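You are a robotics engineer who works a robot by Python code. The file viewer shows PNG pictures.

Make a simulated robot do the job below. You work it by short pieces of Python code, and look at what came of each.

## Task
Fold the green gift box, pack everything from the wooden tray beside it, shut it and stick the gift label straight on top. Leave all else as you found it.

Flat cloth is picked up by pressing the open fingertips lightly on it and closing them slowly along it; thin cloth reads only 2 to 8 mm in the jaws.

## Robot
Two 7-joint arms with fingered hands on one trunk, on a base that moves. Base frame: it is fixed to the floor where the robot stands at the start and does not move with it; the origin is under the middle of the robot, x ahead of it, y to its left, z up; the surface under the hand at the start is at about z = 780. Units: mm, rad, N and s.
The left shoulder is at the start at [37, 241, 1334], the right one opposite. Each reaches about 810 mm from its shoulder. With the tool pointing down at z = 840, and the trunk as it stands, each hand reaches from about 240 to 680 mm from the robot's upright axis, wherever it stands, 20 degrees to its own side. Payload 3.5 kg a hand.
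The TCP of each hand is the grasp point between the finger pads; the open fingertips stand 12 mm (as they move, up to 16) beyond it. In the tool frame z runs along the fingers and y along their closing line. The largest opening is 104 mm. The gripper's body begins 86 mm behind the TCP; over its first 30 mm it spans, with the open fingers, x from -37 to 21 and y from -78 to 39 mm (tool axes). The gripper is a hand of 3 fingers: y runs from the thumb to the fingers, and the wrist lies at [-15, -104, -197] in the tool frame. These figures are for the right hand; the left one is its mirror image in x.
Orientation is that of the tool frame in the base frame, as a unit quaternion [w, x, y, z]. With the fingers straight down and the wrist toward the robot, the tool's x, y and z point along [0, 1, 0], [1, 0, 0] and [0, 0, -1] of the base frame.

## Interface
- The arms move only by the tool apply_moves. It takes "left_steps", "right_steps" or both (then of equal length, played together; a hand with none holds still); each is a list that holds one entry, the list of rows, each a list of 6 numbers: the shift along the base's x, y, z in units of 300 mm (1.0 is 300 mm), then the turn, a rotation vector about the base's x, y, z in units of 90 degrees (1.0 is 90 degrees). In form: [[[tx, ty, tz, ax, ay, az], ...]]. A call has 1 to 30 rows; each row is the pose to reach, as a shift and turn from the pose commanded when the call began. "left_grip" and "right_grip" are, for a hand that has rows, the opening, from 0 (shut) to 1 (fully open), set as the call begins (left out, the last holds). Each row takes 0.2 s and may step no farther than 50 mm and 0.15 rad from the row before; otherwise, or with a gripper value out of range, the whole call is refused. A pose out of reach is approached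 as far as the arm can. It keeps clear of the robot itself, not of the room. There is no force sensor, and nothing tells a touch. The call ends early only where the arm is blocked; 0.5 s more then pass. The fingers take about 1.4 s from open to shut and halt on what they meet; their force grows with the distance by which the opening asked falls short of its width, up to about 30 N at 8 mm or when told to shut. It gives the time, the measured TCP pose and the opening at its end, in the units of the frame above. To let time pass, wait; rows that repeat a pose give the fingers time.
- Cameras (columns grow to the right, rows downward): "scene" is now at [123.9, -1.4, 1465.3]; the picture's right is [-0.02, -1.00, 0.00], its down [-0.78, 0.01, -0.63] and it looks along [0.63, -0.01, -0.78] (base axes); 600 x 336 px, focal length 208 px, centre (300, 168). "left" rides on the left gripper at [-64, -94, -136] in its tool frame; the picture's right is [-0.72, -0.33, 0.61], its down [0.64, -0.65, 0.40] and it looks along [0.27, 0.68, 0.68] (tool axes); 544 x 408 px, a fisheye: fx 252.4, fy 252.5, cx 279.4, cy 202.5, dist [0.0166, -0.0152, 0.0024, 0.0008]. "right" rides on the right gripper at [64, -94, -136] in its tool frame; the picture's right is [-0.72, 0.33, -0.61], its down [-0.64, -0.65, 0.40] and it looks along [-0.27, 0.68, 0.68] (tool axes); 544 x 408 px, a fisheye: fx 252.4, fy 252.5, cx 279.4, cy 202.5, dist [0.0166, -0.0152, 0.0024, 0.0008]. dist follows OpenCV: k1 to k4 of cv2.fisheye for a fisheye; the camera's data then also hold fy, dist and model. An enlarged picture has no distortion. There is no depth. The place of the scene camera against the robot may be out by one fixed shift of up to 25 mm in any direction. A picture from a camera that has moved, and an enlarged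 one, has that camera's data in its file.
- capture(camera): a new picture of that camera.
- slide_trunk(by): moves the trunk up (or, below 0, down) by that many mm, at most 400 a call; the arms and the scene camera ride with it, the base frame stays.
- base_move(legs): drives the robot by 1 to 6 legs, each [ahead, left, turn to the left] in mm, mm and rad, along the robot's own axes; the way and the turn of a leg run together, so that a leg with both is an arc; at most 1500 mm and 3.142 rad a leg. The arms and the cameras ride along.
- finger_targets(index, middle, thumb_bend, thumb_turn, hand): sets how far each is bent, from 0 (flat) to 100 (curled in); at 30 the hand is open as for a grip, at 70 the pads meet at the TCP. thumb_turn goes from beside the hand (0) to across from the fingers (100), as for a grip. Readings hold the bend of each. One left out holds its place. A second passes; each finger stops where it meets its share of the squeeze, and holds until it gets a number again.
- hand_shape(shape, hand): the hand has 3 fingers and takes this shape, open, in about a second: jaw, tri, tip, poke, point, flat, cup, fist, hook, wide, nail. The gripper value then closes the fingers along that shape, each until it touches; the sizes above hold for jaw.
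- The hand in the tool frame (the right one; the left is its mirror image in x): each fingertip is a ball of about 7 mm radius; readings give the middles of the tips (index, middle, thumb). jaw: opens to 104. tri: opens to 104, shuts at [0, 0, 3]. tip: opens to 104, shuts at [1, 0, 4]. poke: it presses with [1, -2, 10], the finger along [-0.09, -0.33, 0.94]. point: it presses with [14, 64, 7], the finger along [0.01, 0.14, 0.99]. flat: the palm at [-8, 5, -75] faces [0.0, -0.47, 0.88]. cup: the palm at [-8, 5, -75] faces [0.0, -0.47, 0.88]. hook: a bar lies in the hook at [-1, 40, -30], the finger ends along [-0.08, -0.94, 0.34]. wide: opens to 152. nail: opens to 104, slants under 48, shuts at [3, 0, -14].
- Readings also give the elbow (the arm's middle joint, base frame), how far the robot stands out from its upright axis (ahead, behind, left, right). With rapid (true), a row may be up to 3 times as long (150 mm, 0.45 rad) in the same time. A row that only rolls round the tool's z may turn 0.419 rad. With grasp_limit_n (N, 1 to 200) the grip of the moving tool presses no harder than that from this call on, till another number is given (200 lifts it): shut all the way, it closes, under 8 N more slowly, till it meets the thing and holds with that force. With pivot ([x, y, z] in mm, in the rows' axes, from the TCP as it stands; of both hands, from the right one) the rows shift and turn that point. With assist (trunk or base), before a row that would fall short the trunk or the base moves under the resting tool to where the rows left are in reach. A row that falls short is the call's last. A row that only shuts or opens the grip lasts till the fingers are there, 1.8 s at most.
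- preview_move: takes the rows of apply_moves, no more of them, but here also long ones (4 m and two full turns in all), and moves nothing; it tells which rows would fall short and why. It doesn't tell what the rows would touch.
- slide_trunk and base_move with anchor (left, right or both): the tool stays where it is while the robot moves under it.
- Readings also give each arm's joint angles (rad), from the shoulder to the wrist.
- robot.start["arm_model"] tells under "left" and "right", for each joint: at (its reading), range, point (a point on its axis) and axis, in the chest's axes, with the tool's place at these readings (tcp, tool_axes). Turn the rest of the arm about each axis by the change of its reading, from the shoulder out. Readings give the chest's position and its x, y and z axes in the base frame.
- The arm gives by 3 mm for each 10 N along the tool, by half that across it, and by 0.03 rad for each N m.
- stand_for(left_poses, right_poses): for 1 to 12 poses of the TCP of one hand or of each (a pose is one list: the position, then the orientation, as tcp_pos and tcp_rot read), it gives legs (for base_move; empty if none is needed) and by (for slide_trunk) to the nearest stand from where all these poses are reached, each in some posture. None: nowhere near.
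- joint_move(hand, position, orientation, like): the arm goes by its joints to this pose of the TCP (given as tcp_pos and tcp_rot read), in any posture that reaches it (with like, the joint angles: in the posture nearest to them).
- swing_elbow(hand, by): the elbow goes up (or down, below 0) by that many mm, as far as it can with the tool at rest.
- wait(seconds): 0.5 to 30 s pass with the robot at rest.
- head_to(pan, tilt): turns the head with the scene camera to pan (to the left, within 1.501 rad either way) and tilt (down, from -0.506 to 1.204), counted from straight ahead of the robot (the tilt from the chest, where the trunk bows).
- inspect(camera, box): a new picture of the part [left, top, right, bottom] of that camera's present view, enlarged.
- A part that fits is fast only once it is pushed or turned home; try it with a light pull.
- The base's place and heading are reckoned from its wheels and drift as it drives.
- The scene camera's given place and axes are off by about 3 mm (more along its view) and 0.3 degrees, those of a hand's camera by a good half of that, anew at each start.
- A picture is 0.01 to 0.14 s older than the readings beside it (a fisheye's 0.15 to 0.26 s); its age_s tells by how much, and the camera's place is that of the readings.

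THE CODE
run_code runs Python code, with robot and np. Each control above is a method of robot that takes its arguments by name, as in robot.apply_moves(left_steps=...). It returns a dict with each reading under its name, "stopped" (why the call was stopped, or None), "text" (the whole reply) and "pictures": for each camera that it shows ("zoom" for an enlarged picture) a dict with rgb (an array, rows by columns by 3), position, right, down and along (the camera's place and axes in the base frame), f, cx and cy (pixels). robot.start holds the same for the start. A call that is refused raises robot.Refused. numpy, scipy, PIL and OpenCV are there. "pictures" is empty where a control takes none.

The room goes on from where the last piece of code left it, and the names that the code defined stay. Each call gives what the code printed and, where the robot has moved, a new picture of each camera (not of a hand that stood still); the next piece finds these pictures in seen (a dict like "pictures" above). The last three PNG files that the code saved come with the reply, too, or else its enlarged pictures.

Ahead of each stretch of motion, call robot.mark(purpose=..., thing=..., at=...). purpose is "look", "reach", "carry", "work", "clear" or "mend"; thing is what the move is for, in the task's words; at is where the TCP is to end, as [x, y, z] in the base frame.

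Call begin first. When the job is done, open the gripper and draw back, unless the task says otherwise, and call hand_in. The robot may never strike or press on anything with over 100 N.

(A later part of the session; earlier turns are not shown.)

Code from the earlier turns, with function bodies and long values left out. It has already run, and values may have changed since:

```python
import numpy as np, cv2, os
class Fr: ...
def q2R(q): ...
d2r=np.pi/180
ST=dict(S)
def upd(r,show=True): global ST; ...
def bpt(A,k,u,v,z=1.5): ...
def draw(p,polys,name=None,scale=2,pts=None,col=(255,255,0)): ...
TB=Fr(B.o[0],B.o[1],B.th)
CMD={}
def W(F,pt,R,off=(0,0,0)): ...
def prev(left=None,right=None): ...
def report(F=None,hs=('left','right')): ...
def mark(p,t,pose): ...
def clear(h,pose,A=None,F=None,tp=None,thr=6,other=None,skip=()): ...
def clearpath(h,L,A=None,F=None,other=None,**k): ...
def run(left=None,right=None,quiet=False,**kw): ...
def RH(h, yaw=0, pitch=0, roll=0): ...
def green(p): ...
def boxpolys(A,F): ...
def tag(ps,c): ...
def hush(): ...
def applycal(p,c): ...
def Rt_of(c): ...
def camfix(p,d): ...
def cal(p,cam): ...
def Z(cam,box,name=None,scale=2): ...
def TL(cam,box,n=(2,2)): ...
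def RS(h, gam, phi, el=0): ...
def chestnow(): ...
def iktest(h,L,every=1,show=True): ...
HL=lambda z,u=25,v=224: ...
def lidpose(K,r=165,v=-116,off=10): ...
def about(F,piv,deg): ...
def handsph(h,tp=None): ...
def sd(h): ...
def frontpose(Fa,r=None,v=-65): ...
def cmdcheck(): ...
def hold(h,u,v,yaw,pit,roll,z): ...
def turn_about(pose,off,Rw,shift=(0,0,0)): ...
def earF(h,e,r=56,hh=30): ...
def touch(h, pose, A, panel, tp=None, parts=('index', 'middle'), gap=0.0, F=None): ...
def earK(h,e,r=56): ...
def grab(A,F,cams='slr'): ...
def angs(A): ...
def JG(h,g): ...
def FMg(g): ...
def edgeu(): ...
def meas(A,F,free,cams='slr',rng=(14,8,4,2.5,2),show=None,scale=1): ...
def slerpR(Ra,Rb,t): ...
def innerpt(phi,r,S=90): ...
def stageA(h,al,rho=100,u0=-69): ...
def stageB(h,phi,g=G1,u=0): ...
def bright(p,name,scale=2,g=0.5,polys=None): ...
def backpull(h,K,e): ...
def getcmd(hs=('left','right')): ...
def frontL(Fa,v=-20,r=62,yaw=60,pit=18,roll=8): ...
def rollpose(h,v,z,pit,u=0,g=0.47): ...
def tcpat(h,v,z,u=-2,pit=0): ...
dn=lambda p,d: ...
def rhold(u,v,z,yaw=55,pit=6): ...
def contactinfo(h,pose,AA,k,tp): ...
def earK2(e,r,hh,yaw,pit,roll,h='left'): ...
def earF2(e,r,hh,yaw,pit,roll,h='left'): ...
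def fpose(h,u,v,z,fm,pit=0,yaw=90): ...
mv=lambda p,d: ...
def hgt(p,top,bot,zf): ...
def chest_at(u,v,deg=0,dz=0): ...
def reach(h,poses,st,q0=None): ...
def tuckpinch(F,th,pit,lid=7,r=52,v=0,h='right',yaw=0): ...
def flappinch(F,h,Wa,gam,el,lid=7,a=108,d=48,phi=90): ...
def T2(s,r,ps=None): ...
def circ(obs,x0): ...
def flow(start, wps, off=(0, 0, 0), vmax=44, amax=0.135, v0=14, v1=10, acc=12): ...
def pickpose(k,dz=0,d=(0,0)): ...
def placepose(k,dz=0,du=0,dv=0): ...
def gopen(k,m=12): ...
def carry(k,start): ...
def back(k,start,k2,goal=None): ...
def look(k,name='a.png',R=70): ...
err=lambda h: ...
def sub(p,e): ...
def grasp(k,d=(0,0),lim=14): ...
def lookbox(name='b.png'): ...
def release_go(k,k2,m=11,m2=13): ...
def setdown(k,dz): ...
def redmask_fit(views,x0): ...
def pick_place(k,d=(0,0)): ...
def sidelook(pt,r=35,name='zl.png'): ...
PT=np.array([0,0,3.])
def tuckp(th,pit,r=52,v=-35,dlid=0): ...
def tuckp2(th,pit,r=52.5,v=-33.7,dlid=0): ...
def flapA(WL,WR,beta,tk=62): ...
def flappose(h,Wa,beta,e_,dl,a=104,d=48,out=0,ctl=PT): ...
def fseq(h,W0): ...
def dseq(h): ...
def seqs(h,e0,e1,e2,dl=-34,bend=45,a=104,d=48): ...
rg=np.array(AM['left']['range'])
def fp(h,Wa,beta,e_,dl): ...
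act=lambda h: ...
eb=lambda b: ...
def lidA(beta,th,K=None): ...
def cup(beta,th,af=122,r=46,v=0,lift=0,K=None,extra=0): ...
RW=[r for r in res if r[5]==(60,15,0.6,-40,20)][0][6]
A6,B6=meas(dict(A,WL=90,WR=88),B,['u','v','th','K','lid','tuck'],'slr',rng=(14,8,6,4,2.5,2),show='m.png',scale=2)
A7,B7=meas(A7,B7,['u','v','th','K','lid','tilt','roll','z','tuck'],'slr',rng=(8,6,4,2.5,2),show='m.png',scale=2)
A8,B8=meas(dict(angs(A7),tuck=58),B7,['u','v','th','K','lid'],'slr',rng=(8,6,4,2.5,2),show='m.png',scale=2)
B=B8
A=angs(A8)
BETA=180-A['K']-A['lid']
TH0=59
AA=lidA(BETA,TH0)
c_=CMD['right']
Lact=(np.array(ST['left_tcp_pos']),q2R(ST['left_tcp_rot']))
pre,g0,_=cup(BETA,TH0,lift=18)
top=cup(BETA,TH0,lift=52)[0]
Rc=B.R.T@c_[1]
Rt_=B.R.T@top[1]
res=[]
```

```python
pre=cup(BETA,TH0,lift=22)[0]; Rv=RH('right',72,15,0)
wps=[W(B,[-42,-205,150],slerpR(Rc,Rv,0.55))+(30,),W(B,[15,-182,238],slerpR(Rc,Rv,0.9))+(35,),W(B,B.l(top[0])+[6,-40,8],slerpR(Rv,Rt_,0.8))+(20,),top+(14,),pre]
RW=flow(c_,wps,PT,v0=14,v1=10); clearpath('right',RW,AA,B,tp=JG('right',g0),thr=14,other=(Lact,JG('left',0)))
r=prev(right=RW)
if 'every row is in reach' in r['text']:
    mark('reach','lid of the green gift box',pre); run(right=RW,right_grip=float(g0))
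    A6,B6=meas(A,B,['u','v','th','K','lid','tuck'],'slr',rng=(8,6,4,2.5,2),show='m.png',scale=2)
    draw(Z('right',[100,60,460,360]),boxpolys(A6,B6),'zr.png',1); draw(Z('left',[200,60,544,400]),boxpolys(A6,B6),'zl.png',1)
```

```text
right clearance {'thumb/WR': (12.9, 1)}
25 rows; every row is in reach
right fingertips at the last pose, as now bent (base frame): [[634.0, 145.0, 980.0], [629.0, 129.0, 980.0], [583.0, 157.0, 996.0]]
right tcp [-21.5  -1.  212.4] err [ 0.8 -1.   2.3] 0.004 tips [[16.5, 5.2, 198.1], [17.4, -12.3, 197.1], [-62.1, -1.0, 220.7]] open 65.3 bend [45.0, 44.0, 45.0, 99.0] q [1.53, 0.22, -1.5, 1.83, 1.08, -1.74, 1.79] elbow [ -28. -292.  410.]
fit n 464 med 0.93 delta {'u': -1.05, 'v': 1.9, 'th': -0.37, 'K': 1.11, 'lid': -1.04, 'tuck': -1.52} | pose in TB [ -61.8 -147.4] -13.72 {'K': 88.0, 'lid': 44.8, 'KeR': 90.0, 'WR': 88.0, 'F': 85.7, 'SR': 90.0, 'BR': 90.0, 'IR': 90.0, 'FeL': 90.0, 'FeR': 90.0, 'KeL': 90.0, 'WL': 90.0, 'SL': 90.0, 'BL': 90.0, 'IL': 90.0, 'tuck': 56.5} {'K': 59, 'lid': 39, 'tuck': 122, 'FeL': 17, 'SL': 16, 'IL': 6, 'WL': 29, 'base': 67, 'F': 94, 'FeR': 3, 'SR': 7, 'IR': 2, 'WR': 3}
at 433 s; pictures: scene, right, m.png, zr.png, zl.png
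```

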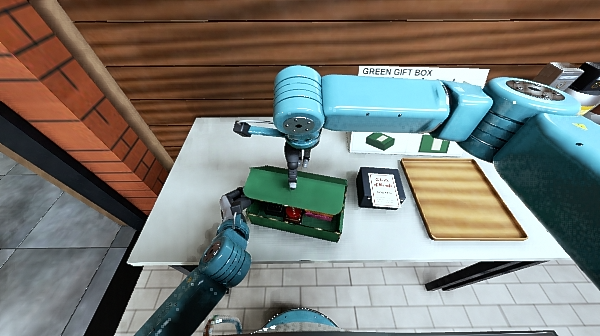

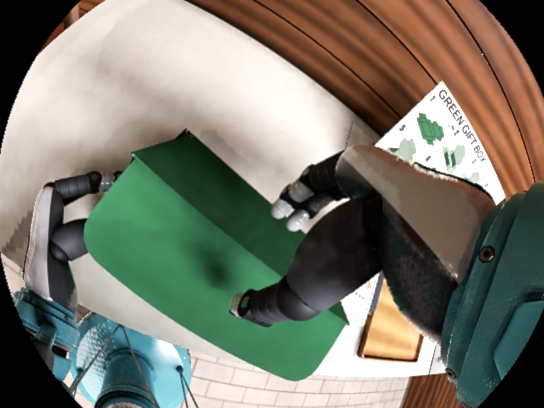

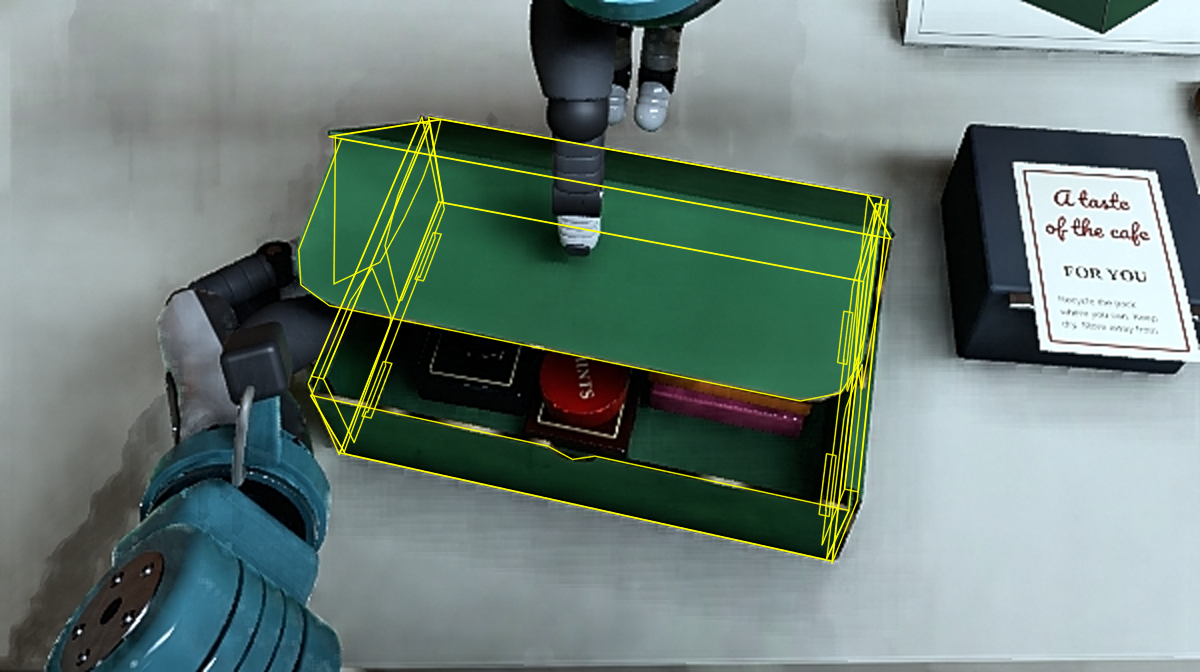

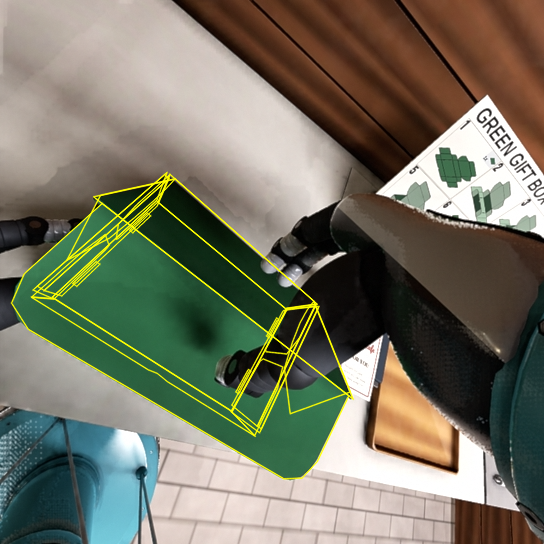

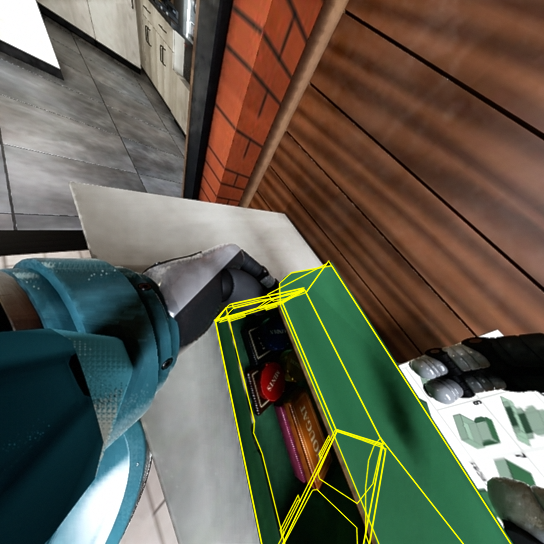

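```python
B=Fr(*TB.w([-61.5,-148.2,0])[:2],TB.th-13.6*d2r); A=dict(angs(A6),K=87.7,lid=45.0); BETA=180-A['K']-A['lid']
e=err('right')
L=[]
for lf,b,t in[(13,BETA,59),(5,BETA,59),(0,BETA-0.7,61)]:
    p,g,_=cup(b,t,lift=lf); L.append(sub(p,e)); print(B.l(p[0]).round(1),g)
mark('reach','lid of the green gift box',L[-1]); run(right=L,right_grip=float(g))
A6,B6=meas(dict(A,tuck=61),B,['u','v','th','K','lid','tuck'],'slr',rng=(8,6,4,2.5,2))
bright(Z('left',[400,230,544,408]),'zl.png',1.2,0.7)
# plan left exit
cl_=CMD['left']; Rl=B.R.T@cl_[1]; AA=lidA(BETA,61); resL=[]
print(B.l(cl_[0]),Rl.round(2))
for yv in(45,60):
  for pv in(45,60):
    for endp in([-60,235,150],[-40,250,150]):
        Rv=RH('left',yv,pv,0)
        Re=slerpR(Rl,Rv,0.35)
        L=flow(cl_,[(cl_[0]+B.R@[-48,12,2],cl_[1],16),W(B,endp,Re)],PT,v0=14,v1=10); o=iktest('left',L,show=False); Q=np.array([x[0] for x in o])
        c=min([d for p in L[1:] for d in clear('left',p,AA,B,tp=JG('left',0.38),thr=14).values()]+[14])
        resL.append((round(max(x[1] for x in o),1),round(Q[:,3].max(),2),c,len(L),yv,pv,endp,L)); print(resL[-1][:-1])
```

```text
[-25.9  -0.  201.4] 0.6432766872875189
[-28.   -0.  193.7] 0.6432766872875189
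[-30.7   0.  186.7] 0.638857637698125
right tcp [-30.4   0.4 189. ] err [ 1.1 -0.7  4.6] 0.004 tips [[8.0, 6.8, 176.0], [9.0, -10.7, 175.0], [-71.2, 0.3, 196.0]] open 65.2 bend [45.0, 44.0, 45.0, 99.0] q [1.49, 0.2, -1.55, 1.85, 1.0, -1.72, 1.84] elbow [ -32. -290.  400.]
fit n 494 med 0.57 delta {'u': -0.46, 'v': 1.72, 'th': -0.08, 'K': -0.42, 'lid': 0.91, 'tuck': 2.54} | pose in TB [ -61.5 -146.4] -13.68 {'K': 87.3, 'lid': 45.9, 'KeR': 90.0, 'WR': 88.0, 'F': 85.7, 'SR': 90.0, 'BR': 90.0, 'IR': 90.0, 'FeL': 90.0, 'FeR': 90.0, 'KeL': 90.0, 'WL': 90.0, 'SL': 90.0, 'BL': 90.0, 'IL': 90.0, 'tuck': 63.5} {'K': 51, 'lid': 68, 'tuck': 133, 'FeL': 16, 'SL': 15, 'IL': 9, 'WL': 39, 'base': 65, 'F': 87, 'WR': 1, 'SR': 4, 'IR': 2, 'KeL': 2, 'FeR': 1, 'KeR': 1}
[-29.1 114.1 115.8] [[-0.4  0.2  0.9]
 [-0.2  0.9 -0.3]
 [-0.9 -0.3 -0.3]]
(0.0, np.float64(2.26), 14, 8, 45, 45, [-60, 235, 150])
(0.0, np.float64(2.25), 14, 8, 45, 45, [-40, 250, 150])
(0.0, np.float64(2.25), 14, 8, 45, 60, [-60, 235, 150])
(0.0, np.float64(2.25), 14, 8, 45, 60, [-40, 250, 150])
(0.0, np.float64(2.25), 14, 8, 60, 45, [-60, 235, 150])
(0.0, np.float64(2.25), 14, 8, 60, 45, [-40, 250, 150])
(0.0, np.float64(2.25), 14, 8, 60, 60, [-60, 235, 150])
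(0.0, np.float64(2.25), 14, 8, 60, 60, [-40, 250, 150])
at 434 s; pictures: scene, right, zl.png
```

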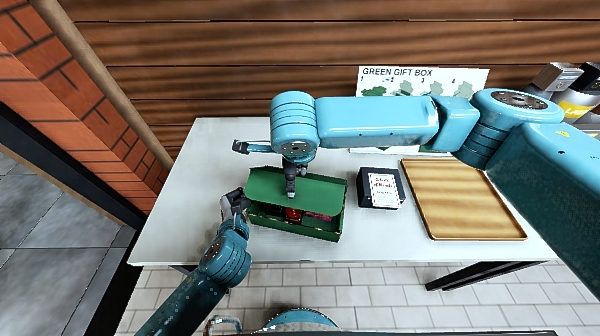

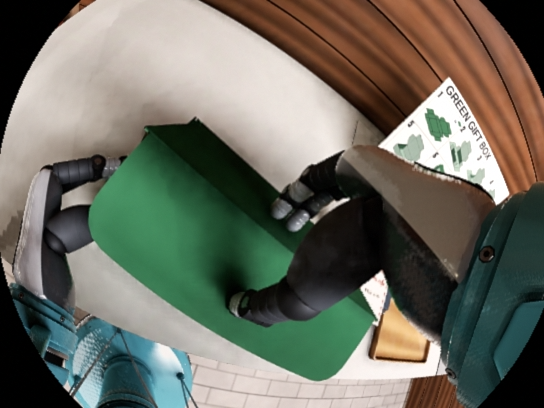

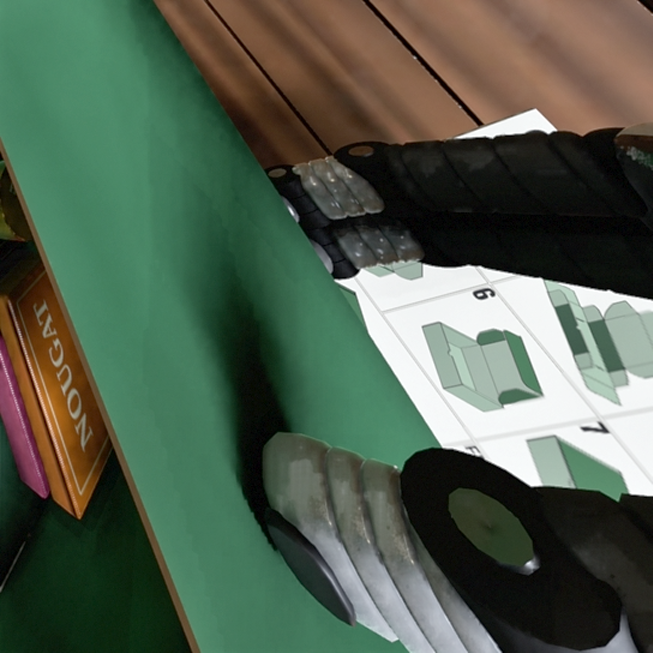

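```python
LW=resL[3][-1]
mark('clear','left side flap of the lid',LW[-1])
run(left=[CMD['left']],left_grip=0.36,quiet=True); print(ST['left_opening'])
A6,B6=meas(dict(A,tuck=63),B,['u','v','th','K','lid','tuck'],'slr',rng=(8,6,4,2.5,2))
Bn=B6; d=np.linalg.norm(Bn.w([0,0,0])-B.w([0,0,0])); print(d,(Bn.th-B.th)/d2r)
if ST['left_opening']>25 and d<6 and abs(Bn.th-B.th)<3*d2r:
    run(left=LW); 
    A6,B6=meas(A6,B6,['u','v','th','K','lid','tuck'],'slr',rng=(8,6,4,2.5,2),show='m.png',scale=2)
    draw(Z('left',[200,100,544,408]),boxpolys(A6,B6),'zl.png',1)
```

```text
36.9
fit n 474 med 0.72 delta {'u': -1.45, 'v': 2.95, 'th': -0.49, 'K': -0.54, 'lid': 1.15, 'tuck': -0.46} | pose in TB [ -62.2 -145. ] -14.09 {'K': 87.2, 'lid': 46.2, 'KeR': 90.0, 'WR': 88.0, 'F': 85.7, 'SR': 90.0, 'BR': 90.0, 'IR': 90.0, 'FeL': 90.0, 'FeR': 90.0, 'KeL': 90.0, 'WL': 90.0, 'SL': 90.0, 'BL': 90.0, 'IL': 90.0, 'tuck': 62.5} {'K': 53, 'lid': 67, 'tuck': 122, 'SL': 20, 'IL': 8, 'WL': 47, 'base': 55, 'F': 86, 'FeL': 7, 'WR': 1, 'KeL': 2, 'FeR': 2, 'KeR': 2, 'SR': 2}
3.2850350159508404 -0.48543984415185537
left tcp [-39.5 250.  147.5] err [ 0.5  0.  -2.5] 0.003 tips [[-20.9, 265.2, 160.6], [-22.4, 272.8, 145.2], [-53.1, 227.6, 138.5]] open 36.5 bend [56.0, 55.0, 56.0, 100.0] q [-0.27, 0.51, -0.06, 1.98, -1.0, -0.08, 2.57] elbow [-539.  266.  198.]
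fit n 603 med 0.73 delta {'u': 1.58, 'v': -2.05, 'th': -0.31, 'K': 0.91, 'lid': -0.8, 'tuck': -0.55} | pose in TB [ -61.2 -147.4] -14.39 {'K': 88.1, 'lid': 45.4, 'KeR': 90.0, 'WR': 88.0, 'F': 85.7, 'SR': 90.0, 'BR': 90.0, 'IR': 90.0, 'FeL': 90.0, 'FeR': 90.0, 'KeL': 90.0, 'WL': 90.0, 'SL': 90.0, 'BL': 90.0, 'IL': 90.0, 'tuck': 62.0} {'K': 60, 'lid': 101, 'tuck': 91, 'SL': 73, 'WL': 82, 'base': 76, 'F': 78, 'FeL': 5, 'WR': 1, 'SR': 8, 'IR': 8, 'IL': 12, 'KeL': 6, 'KeR': 2}
at 438 s; pictures: scene, left, m.png, zl.png
```

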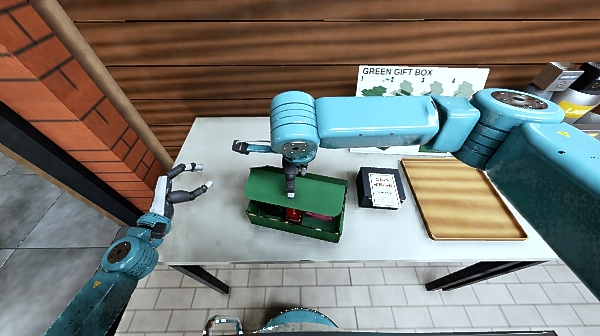

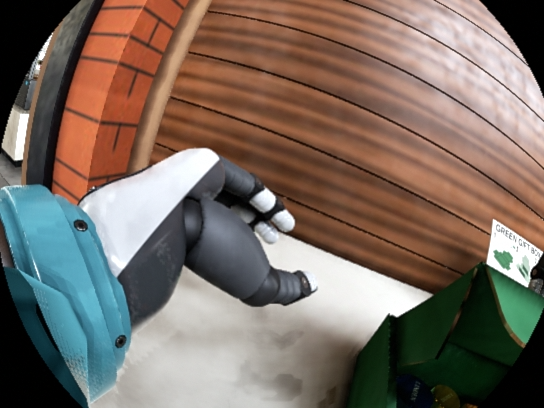

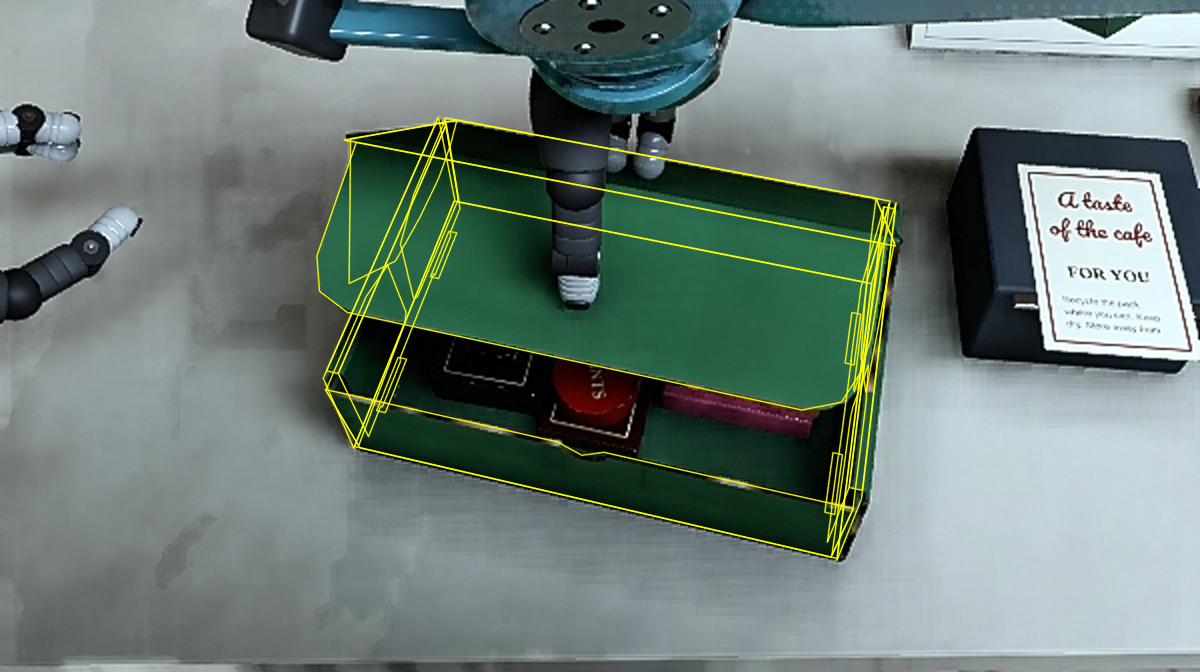

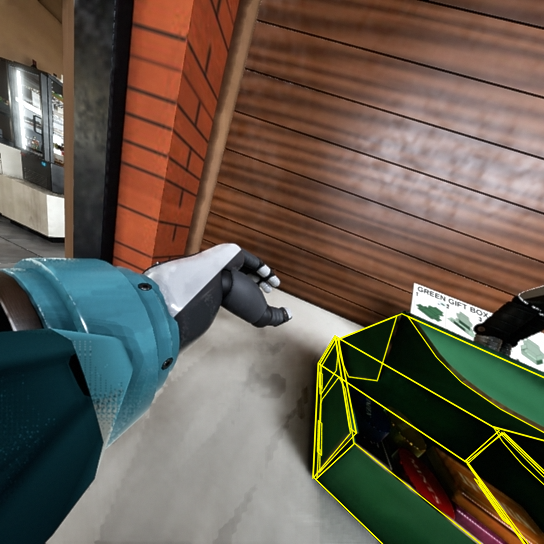

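```python
B=Fr(*TB.w([-61.3,-148.0,0])[:2],TB.th-14.2*d2r); A=dict(angs(A6),K=88.0,lid=45.5); BETA=180-A['K']-A['lid']
report(hs=['right'])
for b,t in[(46.5,62),(43,72),(38,86),(33,96),(28,100),(24,100),(20,97),(16,93)]:
    p,g,pit=cup(b,t); AA=lidA(b,t); print(b,t,'tcp',B.l(p[0]).round(),'g',round(g,2),'pit',round(pit),'tip',bpt(AA,'tuck',392,0,0).round(),'edge',bpt(AA,'tuck',320,0,0).round(),'thumb',B.l(p[0]+p[1]@JG('right',g)[2]).round(),clear('right',p,AA,B,tp=JG('right',g),thr=6))
print('front wall top',bpt(A,'F',-160,0,0),bpt(A,'F',-160,0,3))
keys=[(46.5,62),(43,72),(38,86),(33,96),(28,100),(24,100),(20,97)]
def cupline(k0,k1,n,**kw): return [cup(k0[0]+(k1[0]-k0[0])*t,k0[1]+(k1[1]-k0[1])*t,**kw)[0] for t in np.arange(1,n+1)/n]
L=sum([cupline(a,b,2) for a,b in zip(keys[:-1],keys[1:])],[])
o=iktest('right',L); prev(right=L)
```

```text
right tcp [-31.1  -0.  186.9] err [ 0.5 -0.5  2.5] 0.004 tips [[7.2, 6.8, 173.9], [8.4, -10.7, 172.9], [-73.3, -0.1, 194.0]] open 65.9 bend [45.0, 44.0, 45.0, 99.0] q [1.49, 0.21, -1.55, 1.86, 1.0, -1.73, 1.84] elbow [ -26. -290.  397.]
46.5 62 tcp [-31.  -0. 186.] g 0.64 pit -13 tip [-95.   0. 177.] edge [-26.   0. 197.] thumb [-72.  -0. 192.] {'index/lid': -0.0, 'middle/lid': -0.4, 'thumb/tuck': 0.8}
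43 72 tcp [-37.  -0. 175.] g 0.61 pit -4 tip [-96.   0. 155.] edge [-33.   0. 190.] thumb [-77.  -0. 175.] {'index/lid': -0.0, 'middle/lid': -0.4, 'thumb/tuck': 0.8}
38 86 tcp [-43.   0. 159.] g 0.56 pit 9 tip [-91.   0. 125.] edge [-42.   0. 179.] thumb [-79.  -0. 150.] {'index/lid': 0.0, 'middle/lid': -0.3, 'thumb/tuck': 0.8}
33 96 tcp [-46.  -0. 145.] g 0.52 pit 20 tip [-83.   0. 103.] edge [-51.   0. 167.] thumb [-79.  -0. 130.] {'index/lid': 0.1, 'middle/lid': -0.2, 'thumb/tuck': 0.7}
28 100 tcp [-50.   0. 132.] g 0.51 pit 27 tip [-80.   0.  86.] edge [-58.   0. 155.] thumb [-80.   0. 114.] {'index/lid': 0.1, 'middle/lid': -0.2, 'thumb/tuck': 0.7}
24 100 tcp [-54.   0. 123.] g 0.51 pit 31 tip [-80.   0.  75.] edge [-63.   0. 145.] thumb [-82.   0. 102.] {'index/lid': 0.1, 'middle/lid': -0.2, 'thumb/tuck': 0.7}
20 97 tcp [-57.  -0. 113.] g 0.52 pit 33 tip [-83.   0.  64.] edge [-67.   0. 134.] thumb [-85.  -0.  92.] {'index/lid': 0.1, 'middle/lid': -0.2, 'thumb/tuck': 0.7}
16 93 tcp [-61.  -0. 104.] g 0.54 pit 35 tip [-87.   0.  53.] edge [-70.   0. 124.] thumb [-89.  -0.  81.] {'index/lid': 0.0, 'middle/lid': -0.3, 'thumb/F': 0.2, 'thumb/tuck': 0.7}
front wall top [-89.2   0.   79. ] [-86.2   0.   79.2]
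0 [ 1.6  0.2 -1.7  1.9  1.  -1.7  2. ] 0 0.0 [ -24. -279.  428.]
1 [ 1.6  0.1 -1.8  1.9  1.  -1.6  2.1] 0 0.0 [ -25. -268.  439.]
2 [ 1.6  0.1 -1.9  2.   0.9 -1.7  2.2] 0 0.0 [ -28. -253.  437.]
3 [ 1.6  0.  -1.9  2.   0.7 -1.8  2.3] 0 0.0 [ -33. -241.  421.]
4 [ 1.5  0.  -1.9  2.   0.6 -1.9  2.3] 0 0.0 [ -39. -232.  401.]
5 [ 1.5 -0.  -2.   2.   0.5 -2.   2.3] 0 0.0 [ -46. -221.  388.]
6 [ 1.6 -0.1 -2.1  2.   0.6 -2.   2.4] 0 0.0 [ -52. -201.  400.]
7 [ 1.6 -0.2 -2.2  1.9  0.6 -2.   2.5] 0 0.0 [ -61. -179.  410.]
8 [ 1.6 -0.2 -2.3  1.9  0.6 -2.   2.6] 0 0.0 [ -69. -166.  413.]
9 [ 1.6 -0.3 -2.3  1.9  0.7 -2.   2.7] 0 0.0 [ -77. -153.  414.]
10 [ 1.6 -0.3 -2.4  1.9  0.7 -2.   2.7] 0 0.0 [ -83. -146.  413.]
11 [ 1.6 -0.4 -2.4  1.9  0.7 -2.   2.7] 0 0.0 [ -89. -138.  412.]
12 rows; every row is in reach
right fingertips at the last pose, as now bent (base frame): [[612.0, 155.0, 913.0], [607.0, 139.0, 914.0], [545.0, 173.0, 869.0]]
at 438 s; pictures: scene
```

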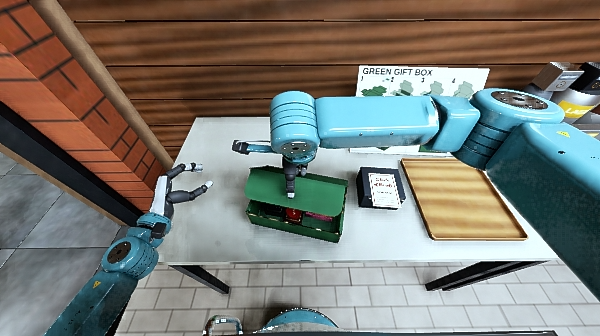

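```python
e=err('right')
keys=[(46.5,62),(43,72),(38,86),(33,96),(30.5,99)]
L=[sub(p,e) for p in sum([cupline(a,b,n) for a,b,n in zip(keys[:-1],keys[1:],(2,2,2,1))],[])]
mark('work','lid of the green gift box',L[-1]); run(right=L,right_grip=0.515,grasp_limit_n=30)
A6,B6=meas(lidA(30.5,99),B,['u','v','th','K','lid','tuck'],'slr',rng=(10,8,6,4,2.5,2),show='m.png',scale=2)
draw(Z('left',[350,270,544,408]),boxpolys(A6,B6),'zl.png',2)
print('beta',180-A6['K']-A6['lid'],'tip',bpt(A6,'tuck',392,0,0).round(1))
```

```text
right tcp [-49.6  -0.  139.6] err [-0.8 -0.5  3.8] 0.008 tips [[-19.5, 5.9, 149.3], [-19.2, -11.8, 149.9], [-77.6, 0.9, 123.6]] open 49.3 bend [52.0, 51.0, 50.0, 100.0] q [1.5, -0.1, -2.08, 1.95, 0.5, -2.02, 2.39] elbow [ -52. -205.  388.]
fit n 535 med 0.92 delta {'u': 0.06, 'v': 0.4, 'th': -0.55, 'K': 2.23, 'lid': -3.87, 'tuck': -0.5} | pose in TB [ -61.1 -147.6] -14.75 {'K': 90.2, 'lid': 57.6, 'KeR': 90.0, 'WR': 90.0, 'F': 85.7, 'SR': 90.0, 'BR': 90.0, 'IR': 90.0, 'FeL': 90.0, 'FeR': 90.0, 'KeL': 90.0, 'WL': 90.0, 'SL': 90.0, 'BL': 90.0, 'IL': 90.0, 'tuck': 98.5} {'K': 45, 'lid': 86, 'tuck': 77, 'SL': 46, 'WL': 70, 'F': 106, 'FeL': 17, 'IL': 22, 'base': 51, 'SR': 9, 'IR': 4, 'WR': 2}
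beta 32.13971210913712 tip [-83.9   0.   99. ]
at 440 s; pictures: scene, right, m.png, zl.png
```

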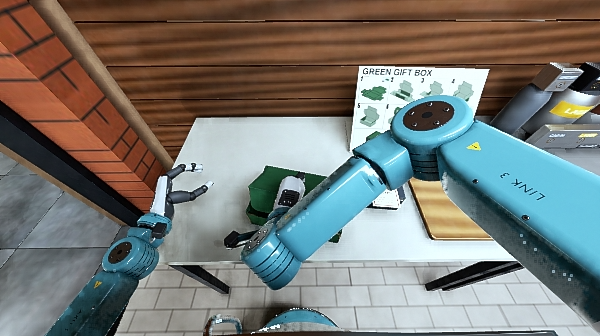

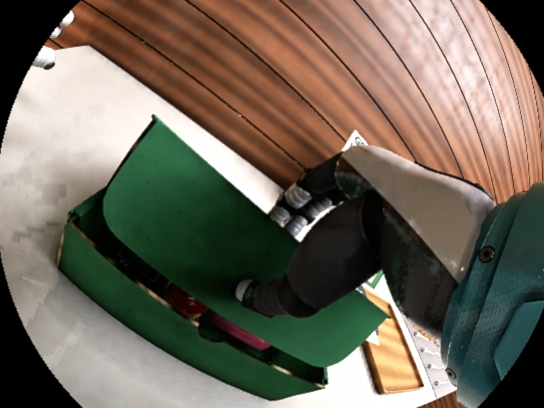

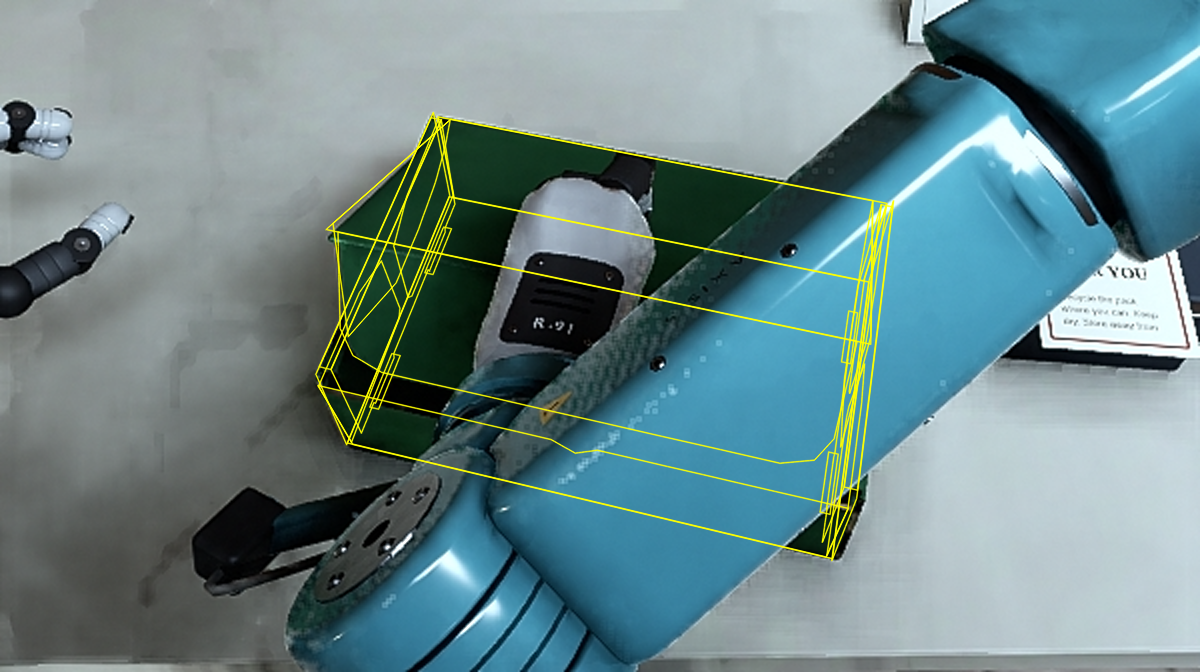

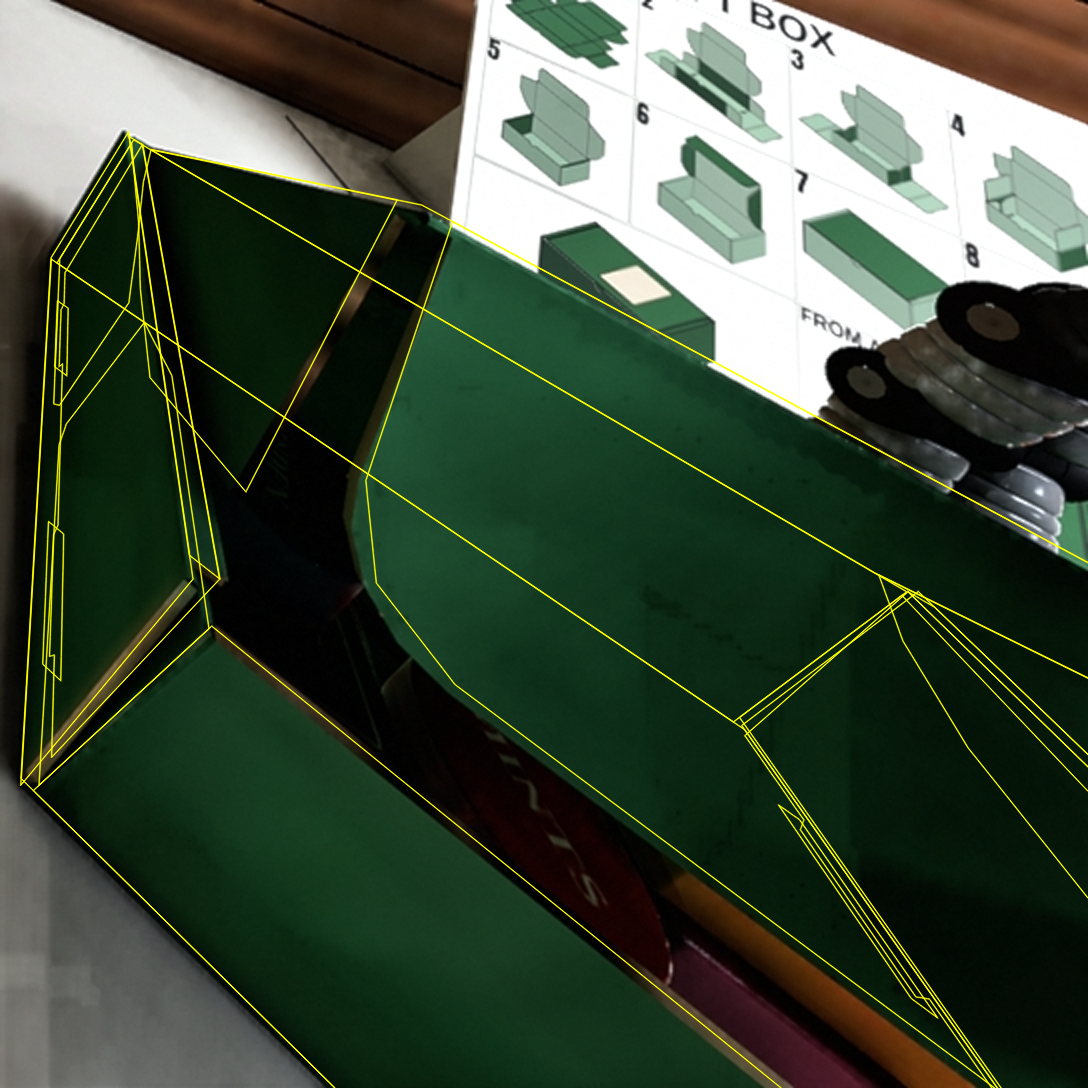

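```python
B=Fr(*TB.w([-61.2,-147.8,0])[:2],TB.th-14.5*d2r); A=dict(A,K=89.5)
e=err('right'); L=[]
for b,t in[(29,103),(26.5,105),(24,104),(21.5,102)]:
    p,g,pit=cup(b,t,af=123,r=44.5); AA=lidA(b,t); L.append(sub(p,e)); print(b,t,B.l(p[0]).round(1),round(g,2),round(pit),bpt(AA,'tuck',392,0,0).round(),B.l(p[0]+p[1]@JG('right',g)[2]).round(),clear('right',p,AA,B,tp=JG('right',g),thr=6))
r=prev(right=L)
if 'every row is in reach' in r['text']:
    mark('work','front flap of the lid',L[-1]); run(right=L)
    A6,B6=meas(lidA(22,102),B,['u','v','th','K','lid','tuck'],'slr',rng=(8,6,4,2.5,2))
    draw(Z('left',[350,270,544,408]),boxpolys(A6,B6),'zl.png',2); bright(Z('right',[40,150,400,408]),'zr.png',1.4,0.6)
    print('beta',180-A6['K']-A6['lid'],'tip',bpt(A6,'tuck',392,0,0).round(1))
```

```text
29 103 [-50.7  -0.  135. ] 0.48 27 [-78.   0.  88.] [-79.  -0. 117.] {'index/lid': 0.1, 'middle/lid': -0.2, 'thumb/tuck': 0.7}
26.5 105 [-52.4   0.  128.7] 0.47 31 [-76.   0.  80.] [-79.   0. 109.] {'index/lid': 0.1, 'middle/lid': -0.2, 'thumb/tuck': 0.7}
24 104 [-54.7   0.  122.9] 0.47 33 [-77.   0.  74.] [-81.   0. 103.] {'index/lid': 0.1, 'middle/lid': -0.2, 'thumb/tuck': 0.7}
21.5 102 [-57.2   0.  117.2] 0.48 34 [-79.   0.  67.] [-83.   0.  96.] {'index/lid': 0.1, 'middle/lid': -0.2, 'thumb/tuck': 0.7}
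4 rows; every row is in reach
right fingertips at the last pose, as now bent (base frame): [[606.0, 158.0, 909.0], [600.0, 142.0, 910.0], [554.0, 171.0, 874.0]]
right tcp [-56.6  -0.2 116. ] err [-0.2 -0.8  2.6] 0.007 tips [[-27.5, 6.1, 131.4], [-27.3, -10.4, 132.3], [-82.6, 0.1, 94.7]] open 51.9 bend [50.0, 50.0, 50.0, 100.0] q [1.58, -0.36, -2.38, 1.84, 0.66, -2.0, 2.71] elbow [ -89. -142.  408.]
fit n 443 med 1.09 delta {'u': 3.6, 'v': 0.07, 'th': 0.05, 'K': -1.68, 'lid': 1.66, 'tuck': -2.75} | pose in TB [ -57.7 -148.6] -14.45 {'K': 87.8, 'lid': 70.2, 'KeR': 90.0, 'WR': 90.0, 'F': 85.7, 'SR': 90.0, 'BR': 90.0, 'IR': 90.0, 'FeL': 90.0, 'FeR': 90.0, 'KeL': 90.0, 'WL': 90.0, 'SL': 90.0, 'BL': 90.0, 'IL': 90.0, 'tuck': 99.3} {'base': 58, 'K': 59, 'lid': 56, 'tuck': 43, 'SL': 48, 'WL': 37, 'F': 90, 'FeL': 17, 'SR': 11, 'IR': 3, 'IL': 17, 'WR': 4}
beta 22.021188656648846 tip [-80.5   0.   69.3]
at 441 s; pictures: scene, right, zl.png, zr.png
```

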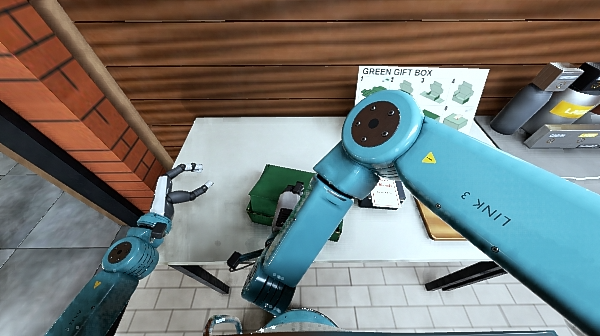

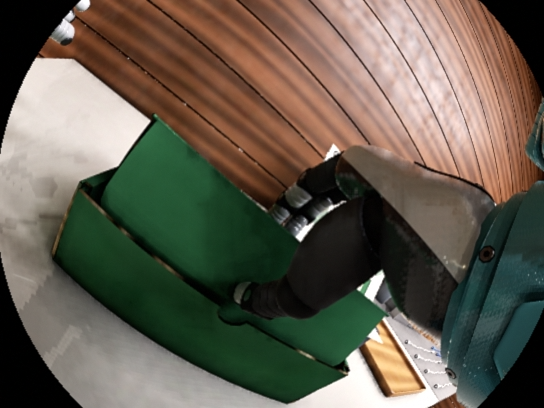

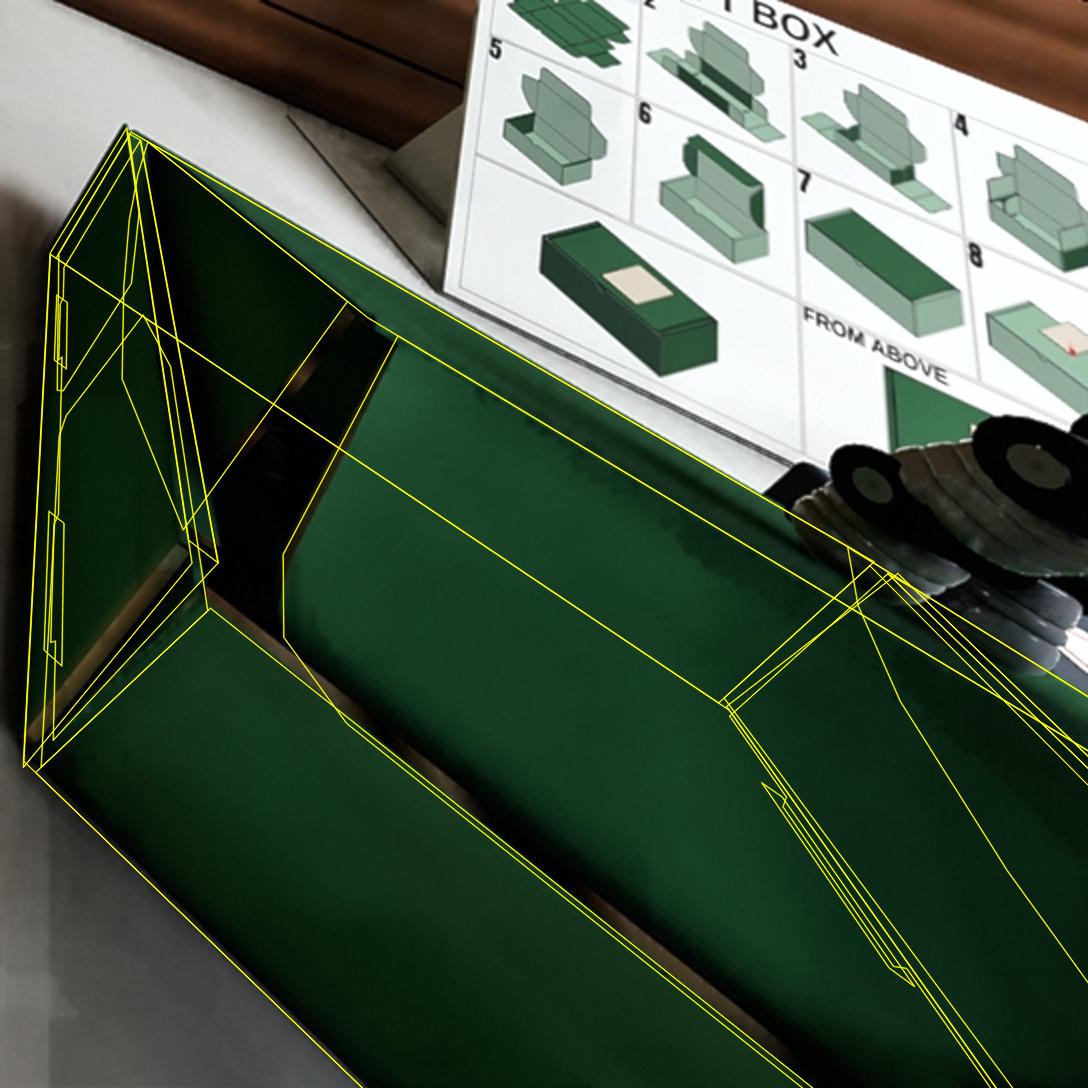

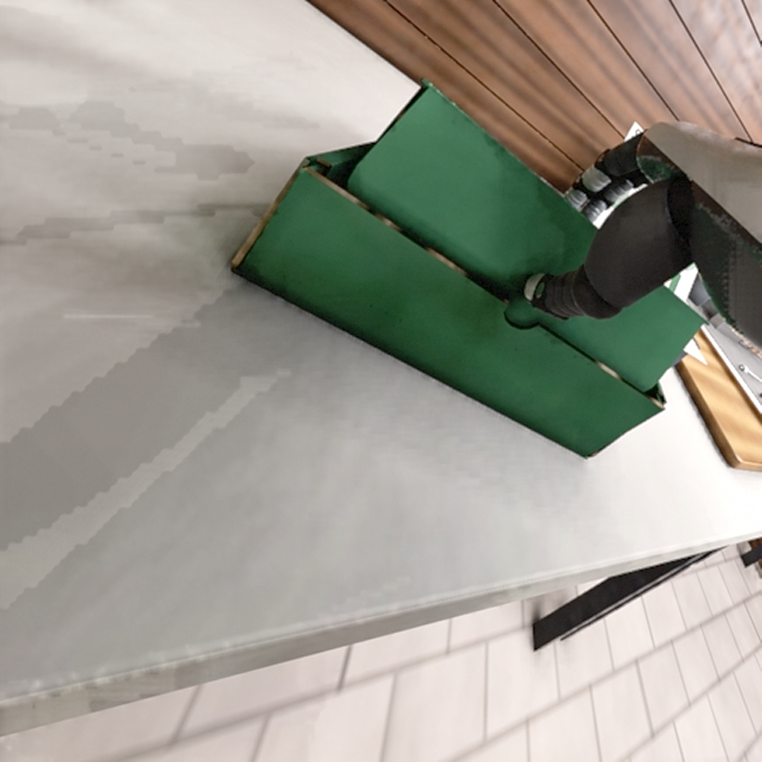

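```python
mark('work','lid of the green gift box',CMD['right'])
r=upd(robot.finger_targets(thumb_bend=36,hand='right'),False); report(hs=['right']); print(ST['right_fingertips'])
A6,B6=meas(A6,B6,['u','v','th','K','lid','tuck','F'],'slr',rng=(8,6,4,2.5,2))
draw(Z('left',[350,270,544,408]),boxpolys(A6,B6),'zl.png',2)
print('beta',180-A6['K']-A6['lid'],'tip',bpt(A6,'tuck',392,0,0).round(1))
```

```text
right tcp [-56.1   0.1 114.4] err [ 0.3 -0.5  1. ] 0.004 tips [[-25.9, 6.6, 130.1], [-26.7, -10.2, 130.6], [-98.4, -2.4, 83.6]] open 71.1 bend [50.0, 50.0, 38.0, 100.0] q [1.58, -0.36, -2.38, 1.84, 0.66, -2.0, 2.71] elbow [ -87. -141.  407.]
[[6.5, 33.8, 4.1], [-10.3, 33.4, 3.2], [-2.4, -52.3, 1.5]]
fit n 433 med 0.94 delta {'u': 0.39, 'v': 0.42, 'th': 0.21, 'K': 0.09, 'lid': 0.03, 'tuck': -7.76, 'F': 0.81} | pose in TB [ -57.2 -148.3] -14.24 {'K': 87.9, 'lid': 70.2, 'KeR': 90.0, 'WR': 90.0, 'F': 86.5, 'SR': 90.0, 'BR': 90.0, 'IR': 90.0, 'FeL': 90.0, 'FeR': 90.0, 'KeL': 90.0, 'WL': 90.0, 'SL': 90.0, 'BL': 90.0, 'IL': 90.0, 'tuck': 91.5} {'base': 65, 'K': 72, 'lid': 57, 'tuck': 40, 'SL': 53, 'WL': 33, 'F': 75, 'FeL': 6, 'SR': 8, 'IR': 8, 'IL': 12, 'WR': 3, 'KeL': 1}
beta 21.897578436173504 tip [-89.9   0.   71.9]
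at 442 s; pictures: scene, right, zl.png
```

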